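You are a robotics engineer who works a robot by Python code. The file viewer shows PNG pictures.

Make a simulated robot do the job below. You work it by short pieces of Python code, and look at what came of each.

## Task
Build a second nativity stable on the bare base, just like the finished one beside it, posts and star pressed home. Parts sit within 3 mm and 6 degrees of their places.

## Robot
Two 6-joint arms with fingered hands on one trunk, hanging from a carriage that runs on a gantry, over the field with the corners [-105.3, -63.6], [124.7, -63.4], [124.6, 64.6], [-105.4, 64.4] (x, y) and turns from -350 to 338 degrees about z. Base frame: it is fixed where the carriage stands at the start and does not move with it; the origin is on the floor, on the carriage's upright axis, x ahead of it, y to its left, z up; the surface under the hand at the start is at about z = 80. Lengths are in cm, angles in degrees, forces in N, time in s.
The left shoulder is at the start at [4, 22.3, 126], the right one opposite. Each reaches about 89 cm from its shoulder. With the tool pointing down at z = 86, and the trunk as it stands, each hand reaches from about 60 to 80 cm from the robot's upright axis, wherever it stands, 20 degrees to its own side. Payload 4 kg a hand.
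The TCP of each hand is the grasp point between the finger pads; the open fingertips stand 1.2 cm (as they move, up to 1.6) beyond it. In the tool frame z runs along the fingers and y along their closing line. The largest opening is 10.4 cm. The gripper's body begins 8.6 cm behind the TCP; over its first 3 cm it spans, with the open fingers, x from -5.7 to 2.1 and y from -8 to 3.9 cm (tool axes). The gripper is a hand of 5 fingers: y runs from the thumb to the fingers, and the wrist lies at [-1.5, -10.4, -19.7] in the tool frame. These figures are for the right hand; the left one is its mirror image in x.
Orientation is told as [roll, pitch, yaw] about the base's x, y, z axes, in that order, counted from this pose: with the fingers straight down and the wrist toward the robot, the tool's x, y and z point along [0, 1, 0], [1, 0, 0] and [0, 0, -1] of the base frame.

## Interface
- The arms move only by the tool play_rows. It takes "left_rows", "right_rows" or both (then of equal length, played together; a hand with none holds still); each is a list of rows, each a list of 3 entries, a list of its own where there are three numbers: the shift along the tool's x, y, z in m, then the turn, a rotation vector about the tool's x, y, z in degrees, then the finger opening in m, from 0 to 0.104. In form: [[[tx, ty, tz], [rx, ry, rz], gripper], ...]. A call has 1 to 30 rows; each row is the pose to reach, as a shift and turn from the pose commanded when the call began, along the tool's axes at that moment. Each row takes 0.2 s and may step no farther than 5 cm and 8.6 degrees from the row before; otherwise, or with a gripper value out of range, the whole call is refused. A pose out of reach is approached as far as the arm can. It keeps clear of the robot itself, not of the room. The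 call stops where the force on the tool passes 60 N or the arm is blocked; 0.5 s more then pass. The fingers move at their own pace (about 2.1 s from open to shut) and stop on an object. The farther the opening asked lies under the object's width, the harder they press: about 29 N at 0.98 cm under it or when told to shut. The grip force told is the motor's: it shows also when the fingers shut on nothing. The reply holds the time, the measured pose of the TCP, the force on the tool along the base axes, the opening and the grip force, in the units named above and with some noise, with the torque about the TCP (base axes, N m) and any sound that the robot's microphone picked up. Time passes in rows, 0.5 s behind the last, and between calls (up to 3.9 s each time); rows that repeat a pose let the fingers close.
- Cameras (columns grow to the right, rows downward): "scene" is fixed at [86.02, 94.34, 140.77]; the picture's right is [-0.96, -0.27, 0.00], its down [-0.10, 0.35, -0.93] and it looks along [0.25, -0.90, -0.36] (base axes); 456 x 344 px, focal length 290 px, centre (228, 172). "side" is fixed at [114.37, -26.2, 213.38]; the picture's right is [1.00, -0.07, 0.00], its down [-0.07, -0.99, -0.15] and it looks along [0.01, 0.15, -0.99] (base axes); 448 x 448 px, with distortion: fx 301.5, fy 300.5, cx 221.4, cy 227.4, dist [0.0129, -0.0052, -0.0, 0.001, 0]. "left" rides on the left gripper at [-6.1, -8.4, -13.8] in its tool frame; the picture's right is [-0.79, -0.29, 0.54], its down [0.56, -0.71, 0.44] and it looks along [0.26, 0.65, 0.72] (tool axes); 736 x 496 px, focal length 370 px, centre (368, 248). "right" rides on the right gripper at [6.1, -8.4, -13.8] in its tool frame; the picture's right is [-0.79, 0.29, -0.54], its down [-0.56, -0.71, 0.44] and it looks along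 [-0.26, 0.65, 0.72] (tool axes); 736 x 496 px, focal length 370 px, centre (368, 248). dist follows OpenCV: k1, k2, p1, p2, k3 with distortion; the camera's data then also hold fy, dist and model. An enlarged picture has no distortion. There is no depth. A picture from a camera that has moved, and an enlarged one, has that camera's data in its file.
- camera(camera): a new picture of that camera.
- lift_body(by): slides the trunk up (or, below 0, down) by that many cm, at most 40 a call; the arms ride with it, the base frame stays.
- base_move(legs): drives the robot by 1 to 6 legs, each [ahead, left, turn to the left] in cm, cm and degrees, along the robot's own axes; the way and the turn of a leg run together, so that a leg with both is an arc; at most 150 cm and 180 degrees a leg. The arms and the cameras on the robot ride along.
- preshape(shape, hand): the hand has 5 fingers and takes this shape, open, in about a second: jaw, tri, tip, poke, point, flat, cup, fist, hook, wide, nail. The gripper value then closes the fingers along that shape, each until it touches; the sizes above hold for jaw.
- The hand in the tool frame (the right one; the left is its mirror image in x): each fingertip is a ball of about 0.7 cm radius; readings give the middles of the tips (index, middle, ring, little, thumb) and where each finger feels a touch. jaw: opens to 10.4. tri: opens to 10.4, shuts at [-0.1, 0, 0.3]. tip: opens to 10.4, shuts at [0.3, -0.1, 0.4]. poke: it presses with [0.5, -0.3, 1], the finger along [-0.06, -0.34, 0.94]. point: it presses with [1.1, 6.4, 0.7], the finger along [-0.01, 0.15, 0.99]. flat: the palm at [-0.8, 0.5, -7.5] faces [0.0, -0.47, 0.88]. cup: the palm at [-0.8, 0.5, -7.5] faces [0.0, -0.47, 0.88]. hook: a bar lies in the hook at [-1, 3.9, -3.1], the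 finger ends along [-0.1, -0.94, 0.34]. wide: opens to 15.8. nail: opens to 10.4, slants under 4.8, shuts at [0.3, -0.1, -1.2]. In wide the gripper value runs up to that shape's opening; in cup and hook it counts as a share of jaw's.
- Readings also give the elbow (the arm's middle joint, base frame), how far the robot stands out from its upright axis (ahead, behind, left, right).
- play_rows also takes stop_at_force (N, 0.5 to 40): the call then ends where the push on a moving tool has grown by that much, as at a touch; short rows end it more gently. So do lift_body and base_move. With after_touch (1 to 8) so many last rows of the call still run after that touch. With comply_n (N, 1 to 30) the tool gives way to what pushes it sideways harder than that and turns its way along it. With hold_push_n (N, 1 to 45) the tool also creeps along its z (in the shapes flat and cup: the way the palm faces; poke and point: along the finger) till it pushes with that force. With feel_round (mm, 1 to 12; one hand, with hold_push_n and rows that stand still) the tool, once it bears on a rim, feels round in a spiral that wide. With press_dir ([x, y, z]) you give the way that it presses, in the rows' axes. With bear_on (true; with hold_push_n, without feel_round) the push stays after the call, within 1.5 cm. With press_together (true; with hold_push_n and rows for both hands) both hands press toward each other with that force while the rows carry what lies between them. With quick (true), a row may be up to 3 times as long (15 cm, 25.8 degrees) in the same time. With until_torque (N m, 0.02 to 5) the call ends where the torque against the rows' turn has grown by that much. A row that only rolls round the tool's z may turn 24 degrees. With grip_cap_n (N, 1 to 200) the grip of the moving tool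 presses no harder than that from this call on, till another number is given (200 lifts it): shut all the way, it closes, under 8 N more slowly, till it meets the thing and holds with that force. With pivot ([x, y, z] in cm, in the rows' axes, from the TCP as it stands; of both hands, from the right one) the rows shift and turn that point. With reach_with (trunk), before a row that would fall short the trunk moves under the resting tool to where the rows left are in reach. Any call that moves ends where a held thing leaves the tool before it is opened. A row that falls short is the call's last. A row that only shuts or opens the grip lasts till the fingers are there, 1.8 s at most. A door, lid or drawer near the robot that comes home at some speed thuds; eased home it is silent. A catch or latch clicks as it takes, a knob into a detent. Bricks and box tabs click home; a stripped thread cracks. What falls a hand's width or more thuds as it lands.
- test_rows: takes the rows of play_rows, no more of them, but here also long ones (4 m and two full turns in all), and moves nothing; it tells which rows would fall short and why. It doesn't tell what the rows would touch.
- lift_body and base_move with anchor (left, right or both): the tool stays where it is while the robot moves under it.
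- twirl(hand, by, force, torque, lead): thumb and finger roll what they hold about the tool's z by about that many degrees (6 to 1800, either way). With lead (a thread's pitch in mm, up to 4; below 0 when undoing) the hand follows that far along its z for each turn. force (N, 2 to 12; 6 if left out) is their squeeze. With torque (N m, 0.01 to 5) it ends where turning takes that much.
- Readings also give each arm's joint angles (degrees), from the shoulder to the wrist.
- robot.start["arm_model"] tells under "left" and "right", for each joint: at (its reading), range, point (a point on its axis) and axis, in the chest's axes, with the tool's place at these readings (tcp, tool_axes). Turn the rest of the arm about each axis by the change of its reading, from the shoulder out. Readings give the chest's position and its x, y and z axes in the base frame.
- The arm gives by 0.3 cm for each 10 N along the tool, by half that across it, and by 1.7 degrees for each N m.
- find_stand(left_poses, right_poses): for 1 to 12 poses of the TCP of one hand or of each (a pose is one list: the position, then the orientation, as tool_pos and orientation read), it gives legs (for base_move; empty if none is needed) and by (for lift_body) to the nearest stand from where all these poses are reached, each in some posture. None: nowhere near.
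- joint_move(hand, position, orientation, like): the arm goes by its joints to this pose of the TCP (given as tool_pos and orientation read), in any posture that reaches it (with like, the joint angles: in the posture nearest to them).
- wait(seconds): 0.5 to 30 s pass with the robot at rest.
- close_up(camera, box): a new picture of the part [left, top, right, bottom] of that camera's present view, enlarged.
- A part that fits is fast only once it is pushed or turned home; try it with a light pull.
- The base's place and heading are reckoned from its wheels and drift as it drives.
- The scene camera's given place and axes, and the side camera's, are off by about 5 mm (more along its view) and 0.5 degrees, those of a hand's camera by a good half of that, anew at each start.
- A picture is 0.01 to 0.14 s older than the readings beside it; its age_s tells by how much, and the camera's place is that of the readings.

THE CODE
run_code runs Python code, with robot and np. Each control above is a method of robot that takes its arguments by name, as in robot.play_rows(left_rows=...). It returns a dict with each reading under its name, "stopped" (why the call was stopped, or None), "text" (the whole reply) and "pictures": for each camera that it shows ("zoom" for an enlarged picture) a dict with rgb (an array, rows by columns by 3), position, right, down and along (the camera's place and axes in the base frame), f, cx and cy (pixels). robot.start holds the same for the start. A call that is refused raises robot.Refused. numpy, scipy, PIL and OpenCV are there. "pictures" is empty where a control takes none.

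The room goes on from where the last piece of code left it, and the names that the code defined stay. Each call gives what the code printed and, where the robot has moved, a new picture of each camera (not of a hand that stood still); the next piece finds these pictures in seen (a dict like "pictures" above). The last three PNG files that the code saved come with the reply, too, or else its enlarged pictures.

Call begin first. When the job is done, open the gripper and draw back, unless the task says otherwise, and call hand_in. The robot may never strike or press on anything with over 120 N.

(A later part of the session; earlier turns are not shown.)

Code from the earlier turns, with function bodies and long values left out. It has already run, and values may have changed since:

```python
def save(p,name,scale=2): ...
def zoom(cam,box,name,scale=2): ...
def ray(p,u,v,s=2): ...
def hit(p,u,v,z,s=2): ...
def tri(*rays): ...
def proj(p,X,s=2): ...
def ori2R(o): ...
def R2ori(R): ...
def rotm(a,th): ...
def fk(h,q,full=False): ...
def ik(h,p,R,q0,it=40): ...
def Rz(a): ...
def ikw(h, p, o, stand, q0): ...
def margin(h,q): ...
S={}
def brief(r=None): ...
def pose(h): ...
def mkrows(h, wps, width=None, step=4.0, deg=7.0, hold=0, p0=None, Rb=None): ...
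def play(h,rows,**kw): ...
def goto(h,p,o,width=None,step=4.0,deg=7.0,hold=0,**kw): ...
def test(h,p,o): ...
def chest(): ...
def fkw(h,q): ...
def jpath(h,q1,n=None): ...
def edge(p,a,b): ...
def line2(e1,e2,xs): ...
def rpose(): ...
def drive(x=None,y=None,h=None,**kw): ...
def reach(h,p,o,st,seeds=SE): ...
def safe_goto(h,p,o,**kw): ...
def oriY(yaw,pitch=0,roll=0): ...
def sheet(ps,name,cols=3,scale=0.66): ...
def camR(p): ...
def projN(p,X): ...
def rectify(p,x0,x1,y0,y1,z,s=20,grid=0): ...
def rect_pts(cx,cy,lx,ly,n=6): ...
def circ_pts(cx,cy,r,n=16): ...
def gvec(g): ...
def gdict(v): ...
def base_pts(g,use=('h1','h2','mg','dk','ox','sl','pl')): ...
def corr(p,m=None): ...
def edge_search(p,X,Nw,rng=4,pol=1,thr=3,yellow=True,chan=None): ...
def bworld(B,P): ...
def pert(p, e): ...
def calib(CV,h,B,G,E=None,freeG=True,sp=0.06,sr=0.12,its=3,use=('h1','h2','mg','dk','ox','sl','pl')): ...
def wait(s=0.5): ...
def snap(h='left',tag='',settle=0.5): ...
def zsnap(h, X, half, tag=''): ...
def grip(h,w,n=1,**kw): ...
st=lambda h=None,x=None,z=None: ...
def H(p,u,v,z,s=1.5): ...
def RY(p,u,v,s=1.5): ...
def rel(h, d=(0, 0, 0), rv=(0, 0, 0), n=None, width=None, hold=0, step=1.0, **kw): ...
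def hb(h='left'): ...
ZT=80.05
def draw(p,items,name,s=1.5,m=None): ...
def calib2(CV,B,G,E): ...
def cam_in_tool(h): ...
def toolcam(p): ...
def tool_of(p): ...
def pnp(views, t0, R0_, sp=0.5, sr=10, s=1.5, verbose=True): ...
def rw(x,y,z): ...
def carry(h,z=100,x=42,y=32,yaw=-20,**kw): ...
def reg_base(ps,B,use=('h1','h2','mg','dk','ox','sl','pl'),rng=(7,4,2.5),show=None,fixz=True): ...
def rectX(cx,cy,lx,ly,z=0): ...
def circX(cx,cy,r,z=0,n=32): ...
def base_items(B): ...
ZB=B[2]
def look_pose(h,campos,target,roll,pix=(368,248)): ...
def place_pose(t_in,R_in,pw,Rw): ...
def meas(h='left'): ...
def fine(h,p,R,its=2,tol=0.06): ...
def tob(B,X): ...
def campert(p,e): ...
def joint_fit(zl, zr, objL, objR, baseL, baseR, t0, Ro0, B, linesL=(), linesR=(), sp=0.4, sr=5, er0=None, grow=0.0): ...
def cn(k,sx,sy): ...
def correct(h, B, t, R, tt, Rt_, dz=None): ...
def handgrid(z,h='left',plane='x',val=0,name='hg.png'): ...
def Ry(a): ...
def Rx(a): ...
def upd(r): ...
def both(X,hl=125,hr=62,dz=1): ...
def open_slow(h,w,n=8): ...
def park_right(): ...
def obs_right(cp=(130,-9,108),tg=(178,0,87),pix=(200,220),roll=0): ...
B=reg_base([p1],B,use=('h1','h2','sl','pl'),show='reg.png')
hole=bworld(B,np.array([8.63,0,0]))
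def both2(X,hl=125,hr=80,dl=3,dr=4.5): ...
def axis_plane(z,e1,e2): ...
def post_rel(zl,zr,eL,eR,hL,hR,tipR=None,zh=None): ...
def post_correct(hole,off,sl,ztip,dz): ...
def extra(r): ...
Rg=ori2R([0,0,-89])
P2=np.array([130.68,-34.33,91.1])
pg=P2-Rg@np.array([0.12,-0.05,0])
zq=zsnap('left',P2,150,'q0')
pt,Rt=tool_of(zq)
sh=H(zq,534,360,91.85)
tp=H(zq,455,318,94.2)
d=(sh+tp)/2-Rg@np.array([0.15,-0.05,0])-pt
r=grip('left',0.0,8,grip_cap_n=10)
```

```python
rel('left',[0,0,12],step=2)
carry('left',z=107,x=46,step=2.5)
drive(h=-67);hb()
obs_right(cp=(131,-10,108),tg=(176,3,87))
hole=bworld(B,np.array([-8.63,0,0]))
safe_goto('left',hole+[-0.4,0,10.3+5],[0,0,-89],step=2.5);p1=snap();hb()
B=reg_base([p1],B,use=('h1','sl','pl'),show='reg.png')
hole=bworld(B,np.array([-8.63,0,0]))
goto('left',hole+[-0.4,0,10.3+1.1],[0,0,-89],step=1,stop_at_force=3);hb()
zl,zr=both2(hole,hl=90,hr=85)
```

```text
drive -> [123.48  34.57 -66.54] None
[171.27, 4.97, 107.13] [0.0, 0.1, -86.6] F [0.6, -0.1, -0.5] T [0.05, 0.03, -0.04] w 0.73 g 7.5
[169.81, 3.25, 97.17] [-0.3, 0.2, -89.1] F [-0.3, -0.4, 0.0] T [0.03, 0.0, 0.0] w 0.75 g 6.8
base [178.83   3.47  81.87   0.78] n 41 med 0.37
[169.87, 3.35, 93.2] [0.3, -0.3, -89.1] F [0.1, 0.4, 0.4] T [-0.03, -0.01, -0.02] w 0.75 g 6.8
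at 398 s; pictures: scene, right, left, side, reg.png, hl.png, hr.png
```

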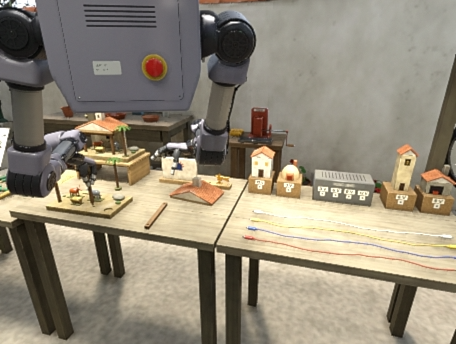

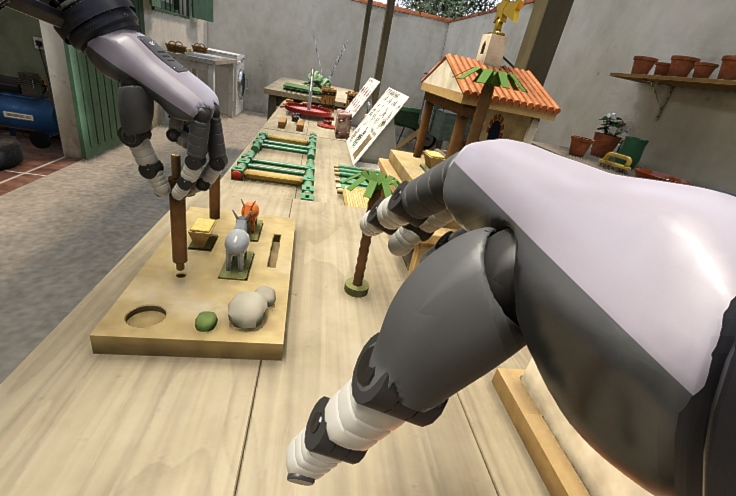

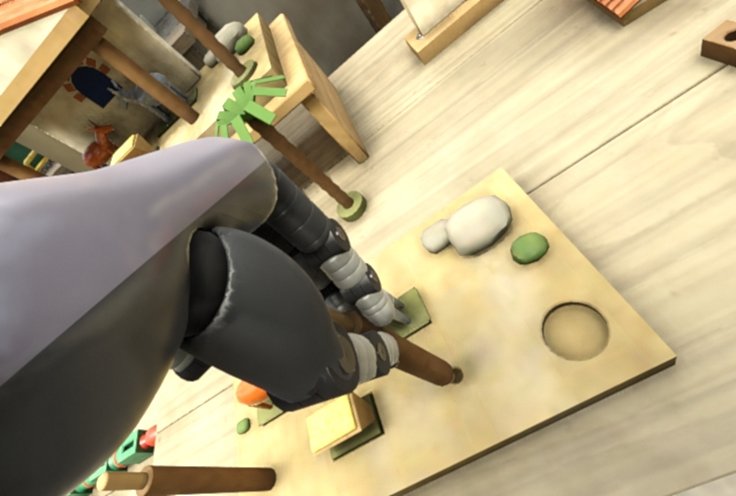

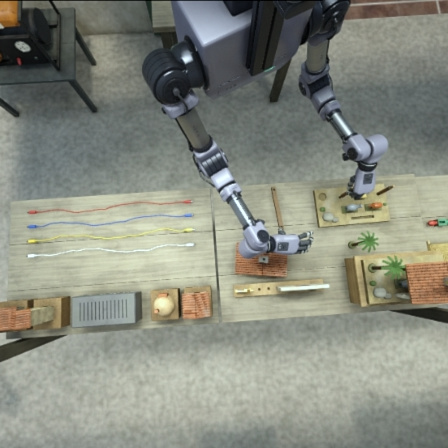

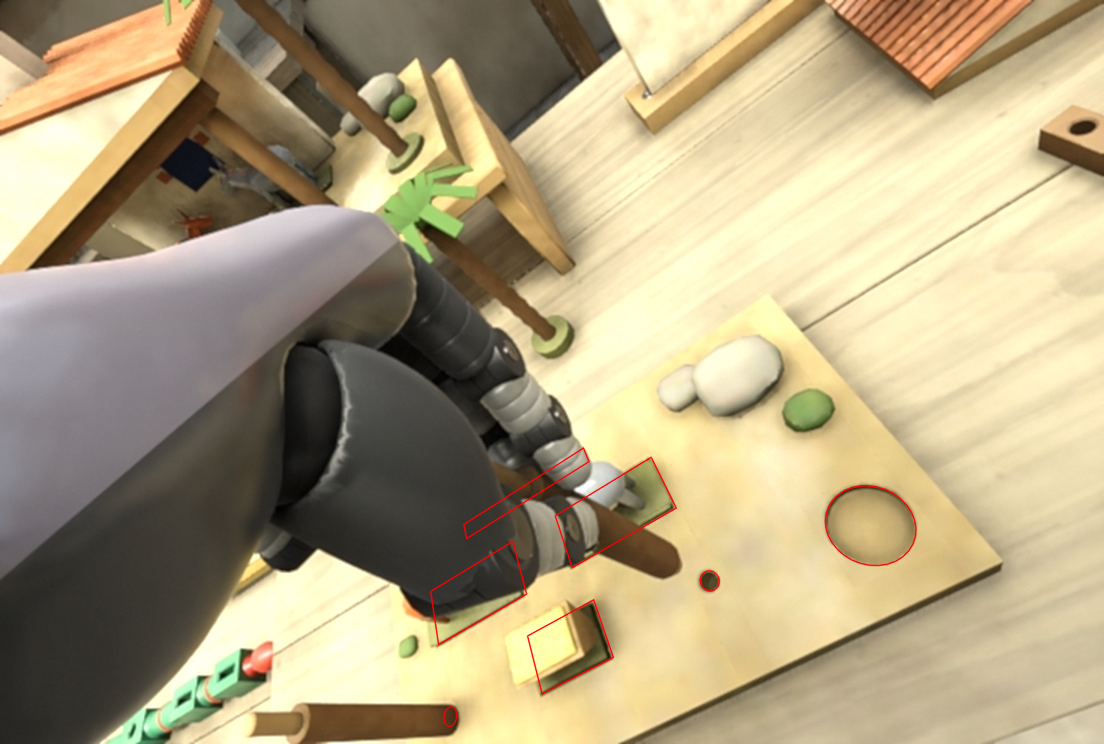

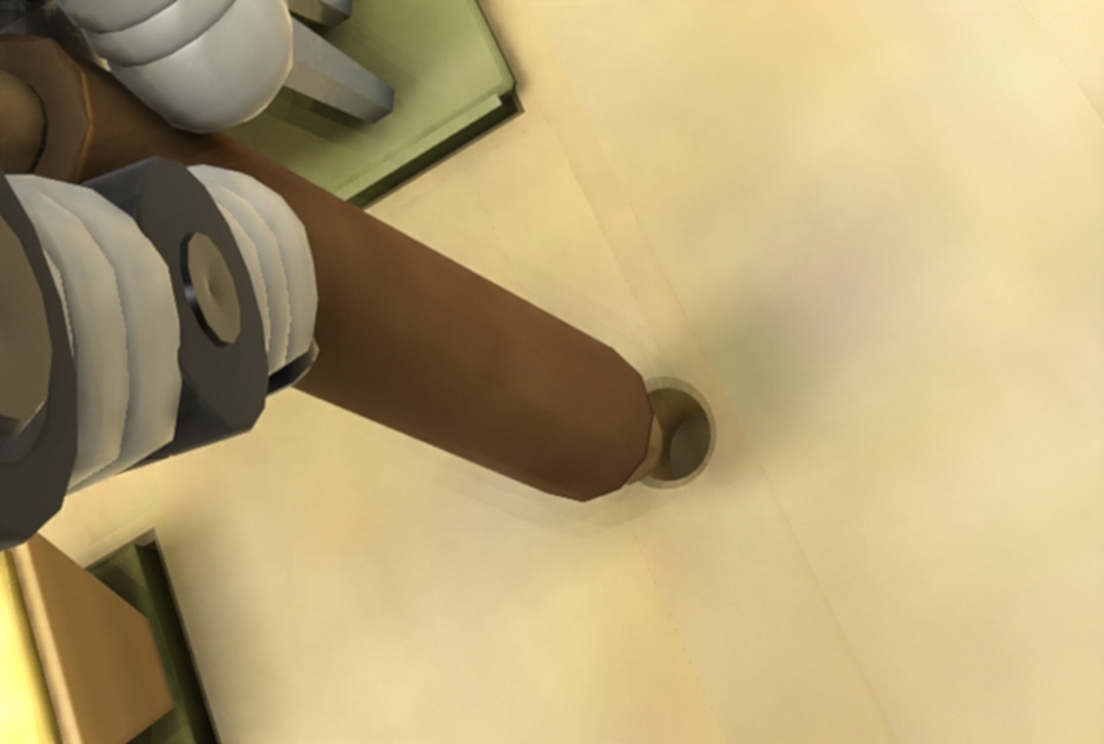

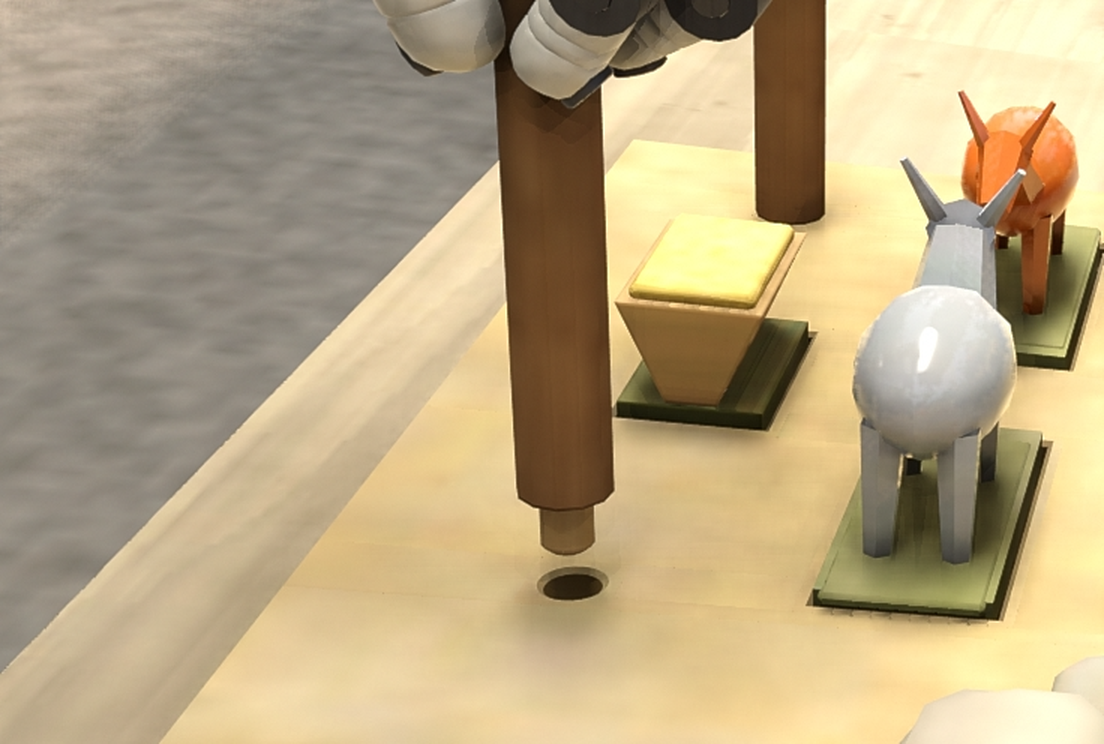

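```python
B=np.array([178.85,3.59,ZB,1.36])
off,sl,ztip=post_rel(zl,zr,(((228,136),(612,349)),((298,389),(550,494))),(((497,110),(517,490)),((602,110),(613,490))),(665,432),(573,583),(567,544))
post_correct(hole,off,sl,ztip,0.3-ztip);hb()
zl,zr=both2(hole,hl=90,hr=85)
```

```text
holes [array([170.24,   3.32,  81.87]), array([170.58,   3.36,  81.87])] 
 axis at hole level [0.25 0.15] slope deg [ 0.24 -0.37]
 tip [0.25 0.15 0.67]
[169.55, 3.29, 92.8] [0.3, -0.3, -89.1] F [-0.3, 0.0, 0.3] T [0.0, -0.01, 0.04] w 0.75 g 7.1
at 399 s; pictures: scene, left, side, hl.png, hr.png
```

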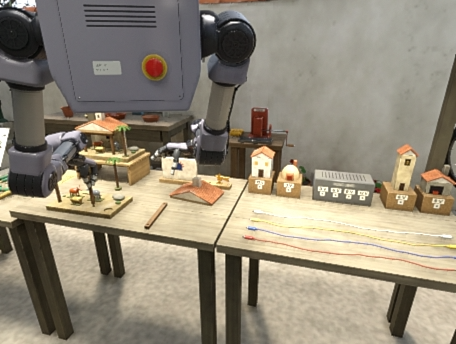

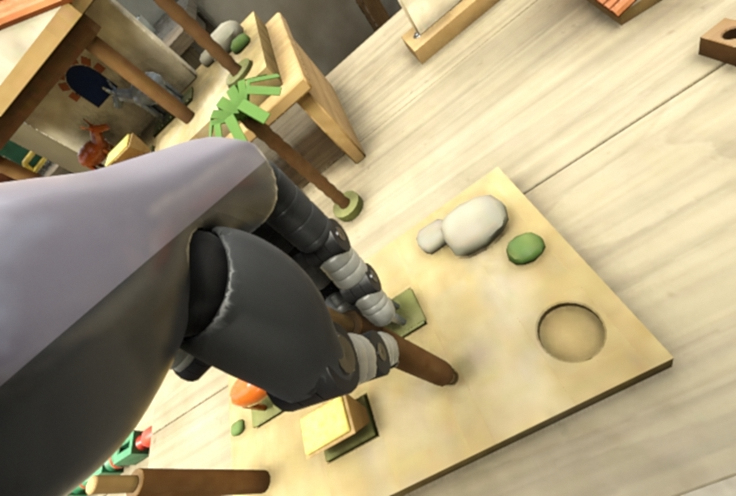

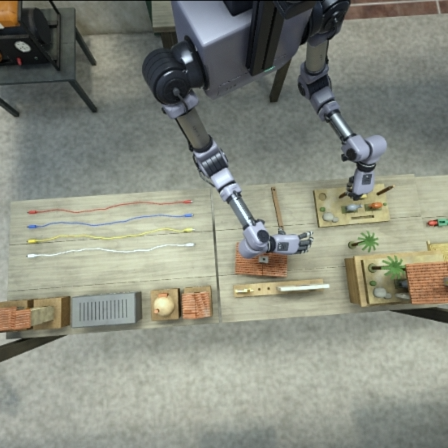

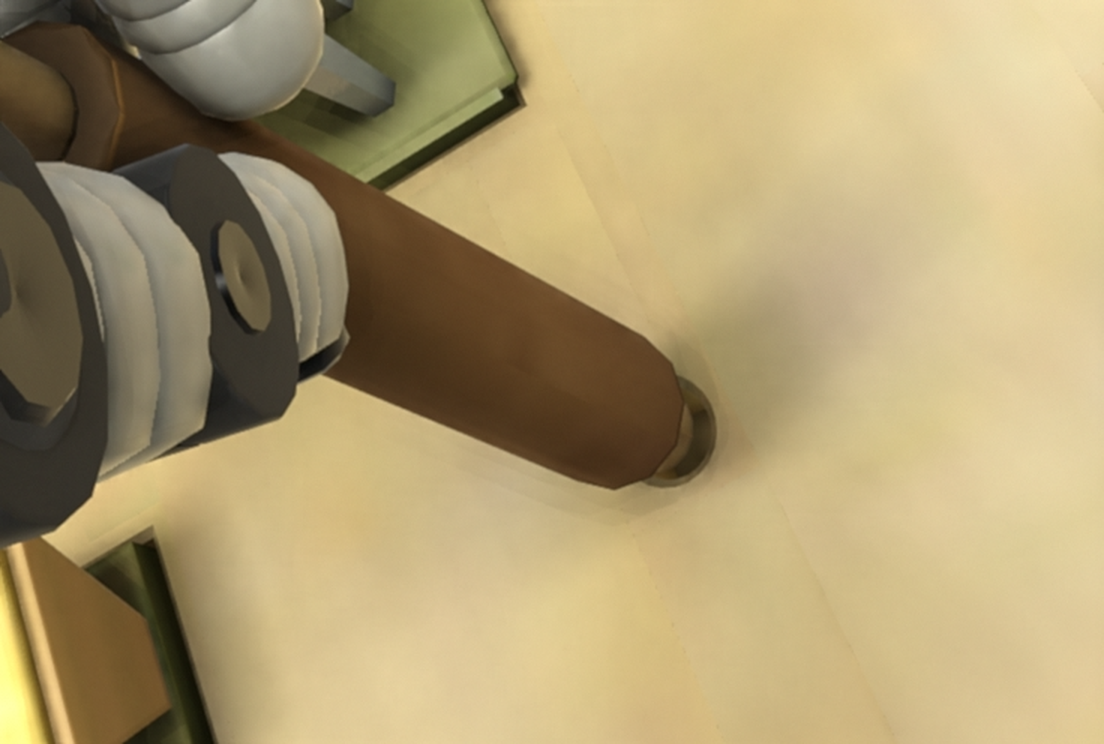

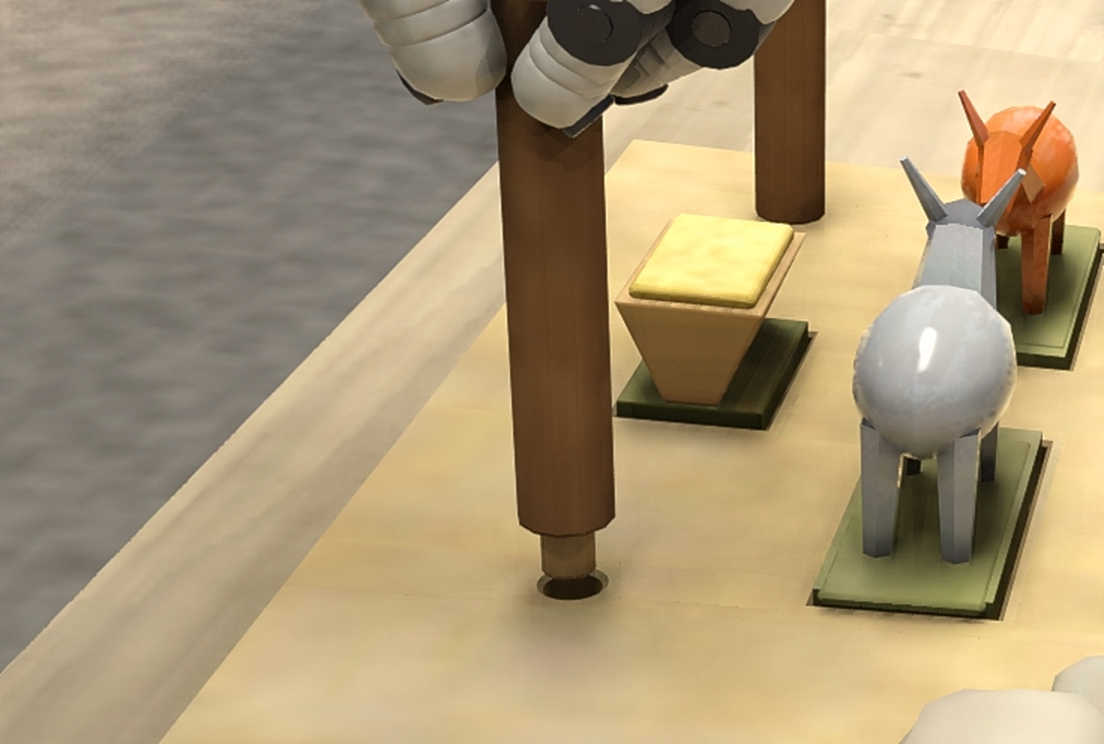

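```python
off,sl,ztip=post_rel(zl,zr,(((260,122),(643,336)),((328,376),(580,481))),(((498,140),(519,518)),((603,140),(615,518))),(665,431),(573,583),(568,570))
if np.linalg.norm(off)>0.04: rel('left',[-off[0],-off[1],0])
r=rel('left',[0,0,-1.1],n=13,stop_at_force=3);hb();extra(r)
if not r['stopped']:
    for i in range(10):
        r=rel('left',[0,0,-0.12],n=2,hold=2);print(S['left_tool_pos'],S.get('left_mean force'),S['left_grip_force'],S['left_touch'][4]);extra(r)
        if r['stopped'] or S['left_mean force'][2]>8: break
zl,zr=both2(hole,hl=90,hr=85);hb()
```

```text
holes [array([170.28,   3.3 ,  81.87]), array([170.58,   3.36,  81.87])] 
 axis at hole level [-0.    0.05] slope deg [ 0.08 -0.28]
 tip [-0.01  0.06  0.28]
[169.51, 3.31, 91.64] [0.3, -0.3, -89.1] F [0.2, -0.6, 0.3] T [0.03, 0.01, 0.03] w 0.69 g 7.1
[169.65, 3.25, 91.49] [-0.2, 0.36, 0.29] 6.7 [0.21, -0.9, 0.31]
[169.58, 3.22, 91.47] [-0.01, 0.16, 0.18] 6.6 [0.25, -0.8, 0.31]
[169.61, 3.18, 91.27] [-0.21, 0.24, 0.61] 7.2 [0.22, -0.8, 0.3]
[169.63, 3.16, 91.22] [-0.11, 0.35, 2.4] 9.5 [0.23, -0.82, 0.27]
[169.62, 3.33, 91.26] [-0.74, 0.57, 5.06] 10.0 [0.23, -0.78, 0.29]
  >> heard: snap
[169.62, 3.3, 91.22] [-1.61, 1.09, 6.82] 10.0 [0.2, -0.93, 0.26]
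[169.63, 3.29, 91.15] [-1.28, 1.42, 9.35] 10.1 [0.13, -0.84, 0.33]
[169.63, 3.29, 91.15] [0.4, -0.5, -89.1] F [-1.4, 1.1, 9.0] T [0.04, -0.04, 0.02] w 0.72 g 10.1
at 410 s; pictures: scene, left, side, hl.png, hr.png
```

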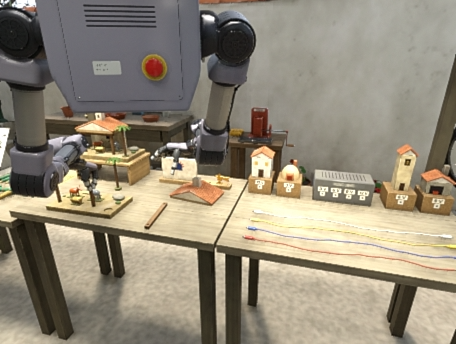

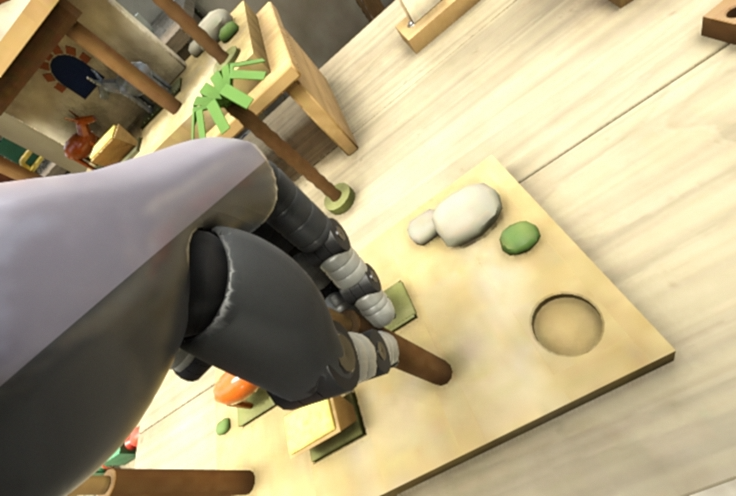

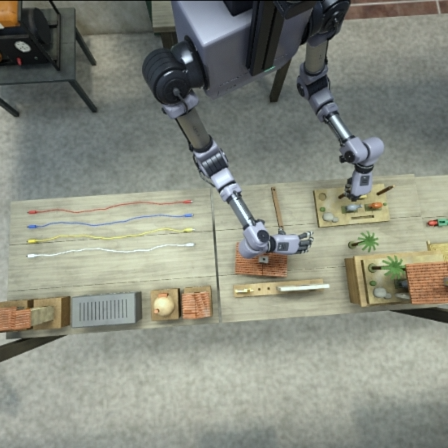

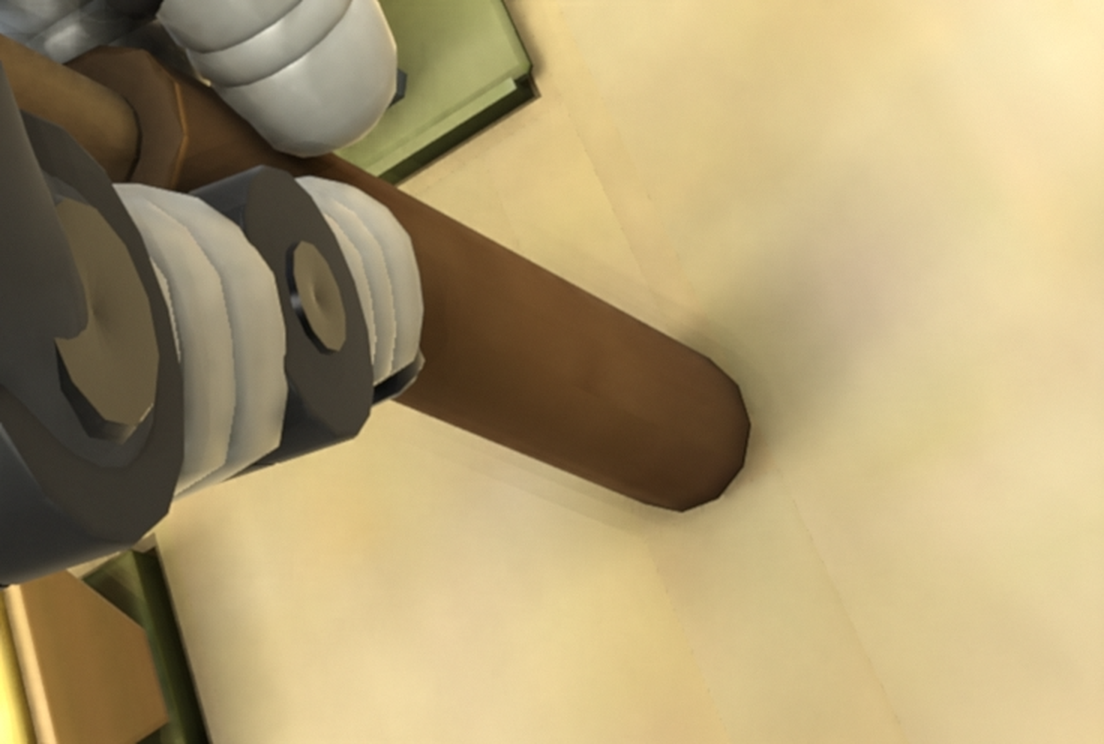

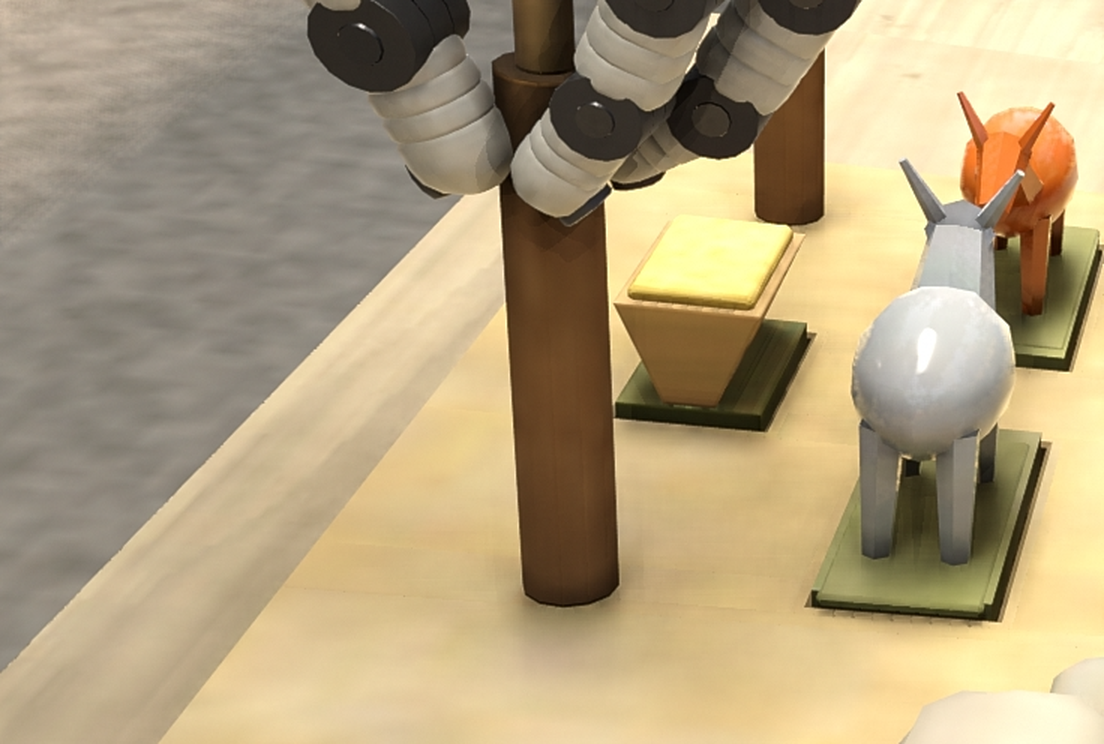

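```python
f=9
for i in range(14):
    r=rel('left',[0,0,0.15 if f>5 else 0.07],n=1,hold=3);f=S['left_mean force'][2];print(S['left_tool_pos'],S.get('left_mean force'));extra(r)
    if f<-1.0: break
r=open_slow('left',0.04);extra(r);hb()
rel('left',[0,0,8],step=1)
safe_goto('left',[177,-8,110],[0,0,-80]);snap();za=zsnap('left',[173,-17.7,91],150,'pa')
safe_goto('left',[177,-16,121],[0,0,-80]);snap();zb=zsnap('left',[173.5,-28,104],150,'pb')
zt_=zoom('side',[338,222,418,302],'t_palms')
```

```text
[169.63, 3.31, 91.17] [-1.12, 1.13, 7.4]
[169.62, 3.33, 91.2] [-0.48, 1.25, 3.32]
[169.67, 3.21, 91.19] [-0.01, 0.52, 1.41]
[169.66, 3.21, 91.17] [0.89, 0.49, 1.86]
[169.66, 3.23, 91.24] [1.28, 0.39, -1.02]
[169.58, 3.11, 91.34] [0.2, -0.2, -89.1] F [0.9, 0.0, 0.2] T [0.03, 0.01, -0.02] w 4.07 g 0.0
at 424 s; pictures: scene, left, side, pa.png, pb.png, t_palms.png
```

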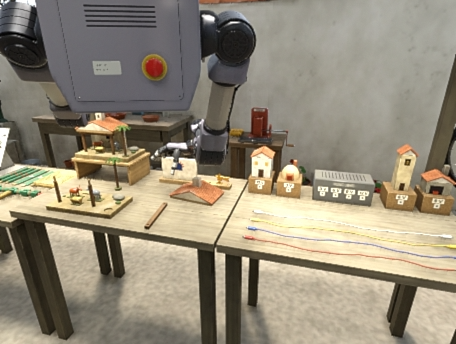

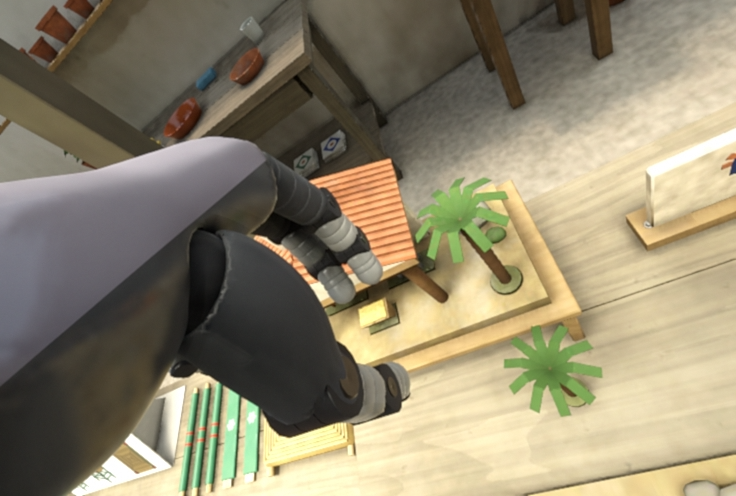

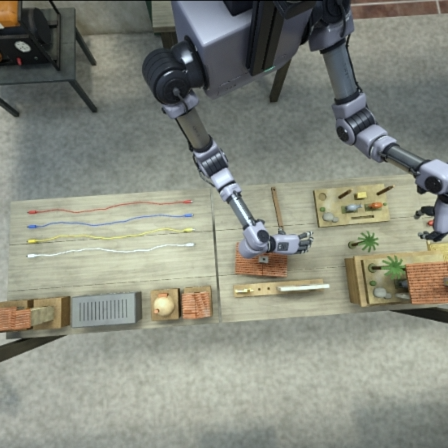

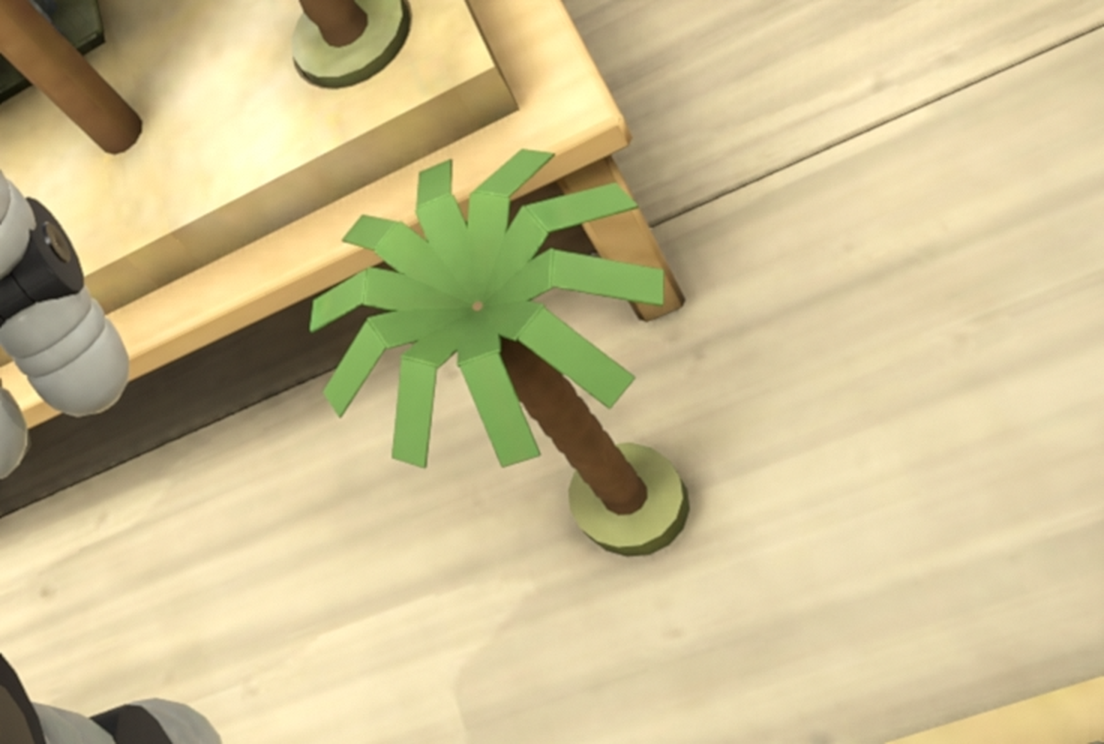

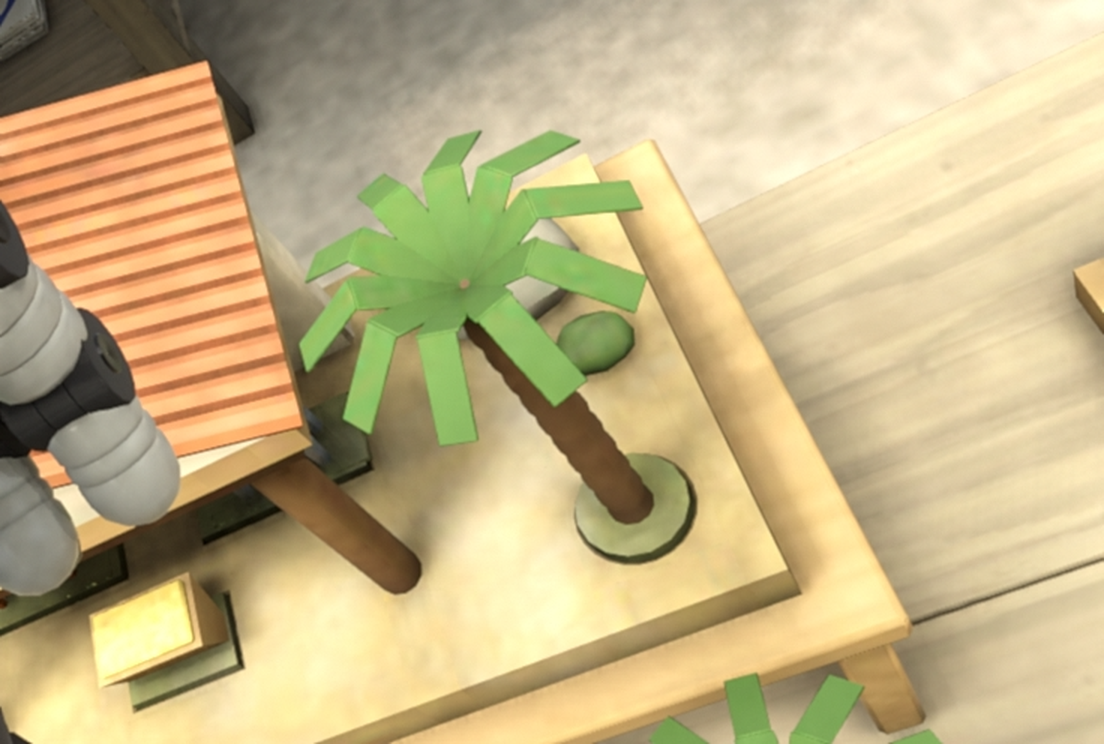

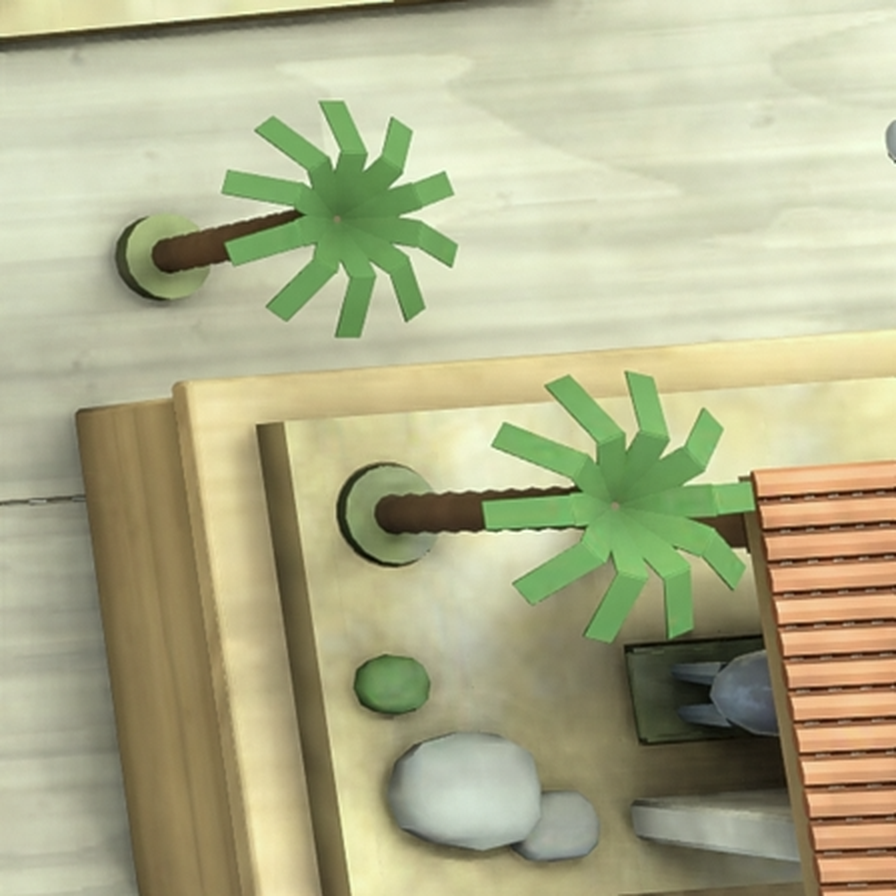

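```python
zt_['hand']=None
for k,a_,b_ in [('bench_corner',(626,136),(908,625)),('leg_a',(645,320),(885,733)),('leg_b',(684,300),(924,720)),('mbase',(497,66),(790,569)),('mpalmfoot',(351,30),(632,505))]:
    print(k,*tri(RY(za,*a_),RY(zb,*b_)))
print('foot',H(za,626,493,ZT+0.9),'r',np.linalg.norm(H(za,569,497,ZT+.9)-H(za,683,488,ZT+.9))/2)
f0=H(za,626,493,ZT+0.9);x,e=tri(RY(za,477,305),(f0,np.array([0,0,1.])));print('crown',x,e)
fm=H(zb,632,505,94.4);xm,e=tri(RY(zb,464,284),(fm,np.array([0,0,1.])));print('model crown',xm,e)
def leaves(z,c,uvs):
    for zz in np.arange(c[2]-1.5,c[2]+1.6,0.5):
        P_=np.array([H(z,*uv,zz) for uv in uvs]);m=P_.mean(0);r_=np.linalg.norm(P_-m,axis=1)
        an=np.degrees(np.arctan2(*(P_-m)[:,1::-1].T));print(round(zz,1),m[:2]-c[:2],round(r_.mean(),2),np.round(np.degrees(np.angle(np.exp(1j*np.radians(an*10)).mean()))/10,1))
leaves(za,x,[(434,169),(539,153),(628,196),(662,287),(622,392),(522,460),(409,463),(332,403),(313,315),(353,228)])
leaves(zb,xm,[(465,135),(566,136),(636,195),(640,293),(570,393),(459,442),(357,426),(304,359),(312,270),(374,185)])
def side_R(az,tilt):
    zt=np.array([np.cos(np.radians(az))*np.cos(np.radians(tilt)),np.sin(np.radians(az))*np.cos(np.radians(tilt)),-np.sin(np.radians(tilt))])
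    yt=np.array([-np.sin(np.radians(az)),np.cos(np.radians(az)),0]);return np.c_[np.cross(yt,zt),yt,zt]
print(side_R(-50,20),R2ori(side_R(-50,20)))
```

```text
bench_corner [168.75 -23.63  90.76] [0.12, 0.12]
leg_a [170.74 -23.81  80.46] [0.07, 0.07]
leg_b [169.41 -23.74  80.83] [0.05, 0.05]
mbase [170.84 -25.03  94.19] [0.09, 0.09]
mpalmfoot [174.07 -28.62  94.29] [0.05, 0.05]
foot [173.48 -18.26  80.95] r 1.6951111481962475
crown [173.53 -18.25  94.73] [0.05, 0.05]
model crown [174.03 -28.57 108.21] [0.02, 0.02]
93.2 [ 0.29 -0.98] 4.42 13.7
93.7 [ 0.21 -0.67] 4.35 13.7
94.2 [ 0.14 -0.37] 4.28 13.7
94.7 [ 0.07 -0.06] 4.2 13.7
95.2 [-0.01  0.25] 4.13 13.7
95.7 [-0.08  0.55] 4.06 13.7
96.2 [-0.16  0.86] 3.98 13.7
106.7 [ 0.28 -1.26] 4.44 0.1
107.2 [ 0.2  -0.88] 4.36 0.1
107.7 [ 0.11 -0.5 ] 4.28 0.1
108.2 [ 0.03 -0.12] 4.2 0.1
108.7 [-0.06  0.26] 4.12 0.1
109.2 [-0.14  0.64] 4.04 0.1
109.7 [-0.23  1.02] 3.95 0.1
[[-0.22  0.77  0.6 ]
 [ 0.26  0.64 -0.72]
 [-0.94  0.   -0.34]] [-70.   0.  40.]
at 424 s; pictures: none, as the robot has not moved
```

```python
SE3=([0,20,0,90,-60,-60,120],[0,20,0,90,0,-40,60],[0,20,0,90,60,-40,0],[0,20,0,90,-100,-60,150],[-20,40,0,100,-30,-50,100],[10,20,0,70,100,-40,-40])
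pp=np.array([173.5,-18.25,89]);pl=bworld(B,np.array([-16.33,1.0,0]));pl[2]=90.5
for x_,hd in((123.5,-80),(123.5,-95),(110,-75),(110,-90),(102,-70),(102,-85)):
    print(x_,hd)
    for n_,p,az in(('pick',pp,-52),('pre',pp-8*side_R(-52,20)[:,2],-52),('pl28',pl,-28.3),('pl64',pl,-64.3),('pl64up',pl+[0,0,6],-64.3)):
        q=reach('left',p,R2ori(side_R(az,20)),[x_,34.5,hd,145.5],SE3);print('   ',n_,None if q is None else np.round(q))
```

```text
123.5 -80
    pick None
    pre None
    pl28 None
    pl64 None
    pl64up None
123.5 -95
    pick None
    pre None
    pl28 None
    pl64 None
    pl64up None
110 -75
    pick None
    pre None
    pl28 None
    pl64 None
    pl64up None
110 -90
    pick None
    pre None
    pl28 None
    pl64 None
    pl64up None
102 -70
    pick None
    pre None
    pl28 None
    pl64 None
    pl64up None
102 -85
    pick None
    pre None
    pl28 None
    pl64 None
    pl64up None
at 424 s; pictures: none, as the robot has not moved
```

```python
rs=np.random.RandomState(0)
def allsol(h,p,o,stand,n=25):
    out=[]
    for i in range(n):
        q0=[rs.uniform(-40,40),rs.uniform(0,50),0,rs.uniform(40,120),rs.uniform(-150,150),rs.uniform(-100,100),rs.uniform(-160,160)]
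        q,ok=ikw(h,p,o,stand,q0)
        if ok and not any(np.abs(q-s).max()<3 for s in out): out.append(q)
    return out
for x_,hd in((123.5,-80),(110,-75)):
    print(x_,hd)
    for n_,p,az in(('pick',pp,-52),('pl28',pl,-28.3),('pl64',pl,-64.3)):
        print('   ',n_,[np.round(q).astype(int).tolist() for q in allsol('left',p,R2ori(side_R(az,20)),[x_,34.5,hd,145.5])])
print(S['left_joint angles'])
```

```text
123.5 -80
    pick []
    pl28 [[-1, -12, 0, 53, -87, -88, -155], [-3, -12, 0, 80, 94, 89, 1]]
    pl64 [[-20, -4, 0, 73, -103, -54, -157], [-23, -6, 0, 98, 93, 52, -6]]
110 -75
    pick []
    pl28 [[6, -2, 0, 48, -81, -78, -158], [4, 1, 0, 74, 106, 82, -2]]
    pl64 [[-15, 12, 0, 91, 111, 48, -8], [-13, 9, 0, 66, -94, -45, -156]]
[47.5, 6.0, 0.0, 80.4, 13.4, -91.6, -11.4]
at 424 s; pictures: none, as the robot has not moved
```

```python
def links(h,q,stand):
    x,R,pts_,ax=fk(h,q,True);return pts_@Rz(stand[2]).T+[stand[0],stand[1],stand[3]]
pp=np.array([173.5,-18.25,87.5]);pl[2]=89
for stand in([123.5,34.5,-80,134],[123.5,34.5,-95,134],[112,34.5,-85,132]):
  for tilt in(30,):
    print(stand,tilt)
    for n_,p,az in(('pick',pp,-52),('pl28',pl,-28.3),('pl64',pl,-64.3)):
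        for q in allsol('left',p,R2ori(side_R(az,tilt)),stand,20):
            L=links('left',q,stand);ax5=(Rz(stand[2])@fk('left',q,True)[3][4]);f5=L[4]+ax5*((L[5]-L[4])@ax5)
            print('   ',n_,np.round(q).astype(int).tolist(),'elbow',L[3].round(),'fore end',f5.round(),'j6',L[5].round(),'j7',L[6].round())
```

```text
[123.5, 34.5, -80, 134] 30
    pick [22, -2, 0, 50, -74, -65, 171] elbow [148.  19. 103.] fore end [152.  -9.  90.] j6 [154. -11.  96.] j7 [159. -12.  94.]
    pick [20, 4, 0, 74, 120, 72, -32] elbow [151.  21. 103.] fore end [157. -10. 102.] j6 [154. -11.  96.] j7 [159. -12.  94.]
    pl28 [-9, -16, 0, 110, 98, 92, -29] elbow [137.  35. 101.] fore end [144.   5. 103.] j6 [142.   3.  98.] j7 [147.   5.  95.]
    pl64 [-28, -2, 0, 125, 119, 62, -41] elbow [142.  47. 102.] fore end [148.  17. 103.] j6 [145.  16.  98.] j7 [150.  14.  95.]
    pl64 [-26, -11, 0, 102, -82, -52, 161] elbow [137.  45. 102.] fore end [143.  17.  92.] j6 [145.  16.  98.] j7 [150.  14.  95.]
[123.5, 34.5, -95, 134] 30
    pick [7, 22, 0, 86, 136, 85, -25] elbow [158.  21. 103.] fore end [157. -10. 102.] j6 [154. -11.  96.] j7 [159. -12.  94.]
    pick [9, 12, 0, 66, -57, -75, 170] elbow [152.  20. 101.] fore end [152.  -9.  90.] j6 [154. -11.  96.] j7 [159. -12.  94.]
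    pl28 [-16, 2, 0, 118, 113, 112, -23] elbow [147.  35. 100.] fore end [144.   4. 103.] j6 [142.   3.  98.] j7 [147.   5.  95.]
    pl64 [-37, 12, 0, 129, 124, 81, -25] elbow [154.  46. 105.] fore end [148.  15. 103.] j6 [145.  16.  98.] j7 [150.  14.  95.]
    pl64 [-35, -2, 0, 108, -73, -66, 171] elbow [146.  46. 104.] fore end [144.  18.  92.] j6 [145.  16.  98.] j7 [150.  14.  95.]
[112, 34.5, -85, 132] 30
    pick [20, 23, 0, 71, 138, 70, -31] elbow [149.  20. 103.] fore end [157. -10. 102.] j6 [154. -11.  96.] j7 [159. -12.  94.]
    pick [21, 14, 0, 51, -58, -61, 167] elbow [144.  18. 102.] fore end [152.  -9.  90.] j6 [154. -11.  96.] j7 [159. -12.  94.]
    pl28 [-9, 16, 0, 113, 127, 108, -26] elbow [144.  35.  99.] fore end [144.   5. 103.] j6 [142.   3.  98.] j7 [147.   5.  95.]
    pl28 [-8, 3, 0, 93, -62, -95, 169] elbow [136.  34.  98.] fore end [139.   4.  92.] j6 [142.   3.  98.] j7 [147.   5.  95.]
    pl64 [-29, 15, 0, 107, -57, -63, 163] elbow [142.  46. 101.] fore end [143.  17.  92.] j6 [145.  16.  98.] j7 [150.  14.  95.]
    pl64 [-30, 36, 0, 124, 145, 82, -22] elbow [154.  45. 106.] fore end [148.  15. 103.] j6 [145.  16.  98.] j7 [150.  14.  95.]
at 424 s; pictures: none, as the robot has not moved
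```

```python
safe_goto('left',[176,-2,115],[0,0,-80])
safe_goto('right',rw(48,-14,120),[20,-25,rpose()[2]+30]);hb('right')
drive(x=112);drive(h=-78)
stand=st();print(stand)
Rm=side_R(-55,30);pm_=np.array([162,0,112.])
sol=[q for q in allsol('left',pm_,R2ori(Rm),stand,25) if q[5]>0];print(sol,S['left_joint angles'],S['left_tool_pos'])
q0=np.array(S['left_joint angles']);q1=sol[0]
for s_ in np.linspace(0,1,9):
    q=q0+(q1-q0)*s_;print(fkw('left',q)[0],links('left',q,stand)[5])
```

```text
[129.68, -15.23, 119.98] [20.1, -25.0, -36.5] F [0.5, -0.2, 0.0] T [-0.03, 0.04, -0.02] w 10.37 g 0.1
drive -> [111.99  34.49 -66.75] None
drive -> [112.03  34.5  -77.89] None
[np.float64(112.03), np.float64(34.5), np.float64(-77.88883519734448), np.float64(145.58)]
[array([ -8.71,  20.97,   0.  , 129.72, 139.46,  91.97, -49.26])] [21.3, 20.7, 0.0, 111.6, 28.4, -94.4, -2.8] [156.36, -11.55, 114.99]
[156.27 -11.62 115.04] [158.13  -1.28 134.78]
[150.5  -17.23 118.2 ] [157.21  -0.97 132.01]
[146.12 -19.87 124.11] [155.89  -0.45 129.37]
[145.27 -19.83 130.7 ] [154.22   0.33 126.96]
[148.49 -18.   135.32] [152.26   1.4  124.84]
[154.42 -15.17 135.71] [150.07   2.78 123.1 ]
[160.38 -11.56 130.98] [147.77   4.46 121.78]
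[163.5   -6.73 122.16] [145.45   6.42 120.93]
[162.   0. 112.] [143.22   8.62 120.57]
at 431 s; pictures: scene, right, left, side
```

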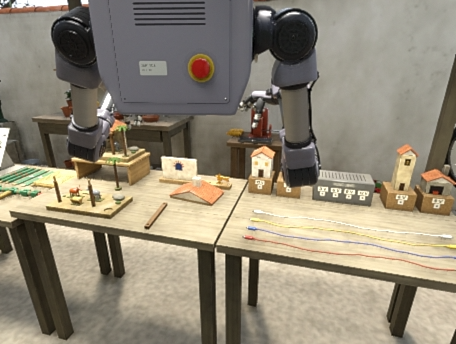

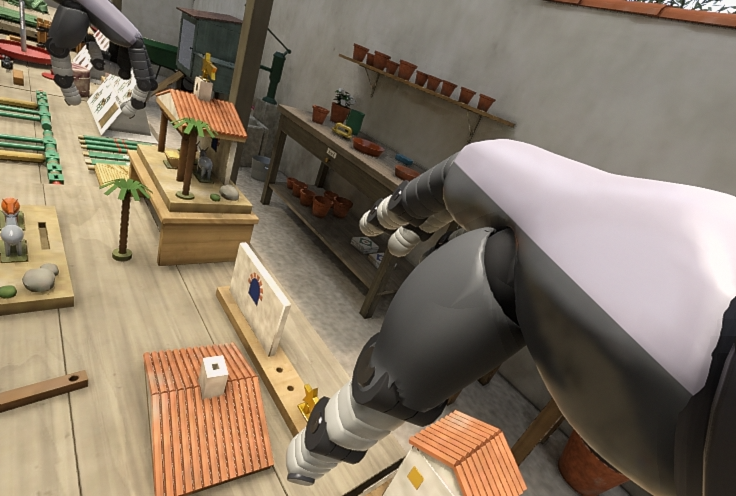

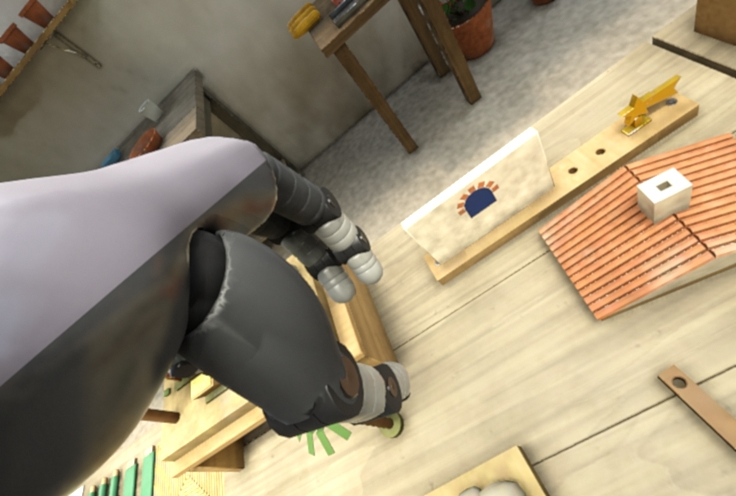

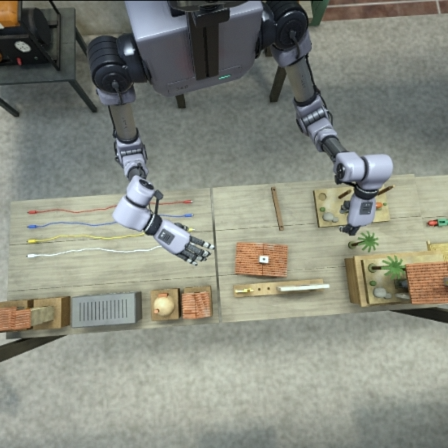

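```python
try:
    r=upd(robot.joint_move(hand='left',position=pm_.tolist(),orientation=R2ori(Rm).tolist(),like=np.round(q1,1).tolist()));print(r['stopped']);hb();print(S['left_joint angles'],S['chest position'])
except robot.Refused as e: print('refused',e)
```

```text
None
[161.97, 0.01, 111.95] [-59.9, -0.1, 34.7] F [-0.3, 0.1, 0.4] T [0.0, 0.0, -0.01] w 4.06 g 0.1
[-8.6, 20.8, 0.0, 129.6, 139.4, 91.7, -49.6] [112.02, 34.49, 145.57]
at 436 s; pictures: scene, left, side
```

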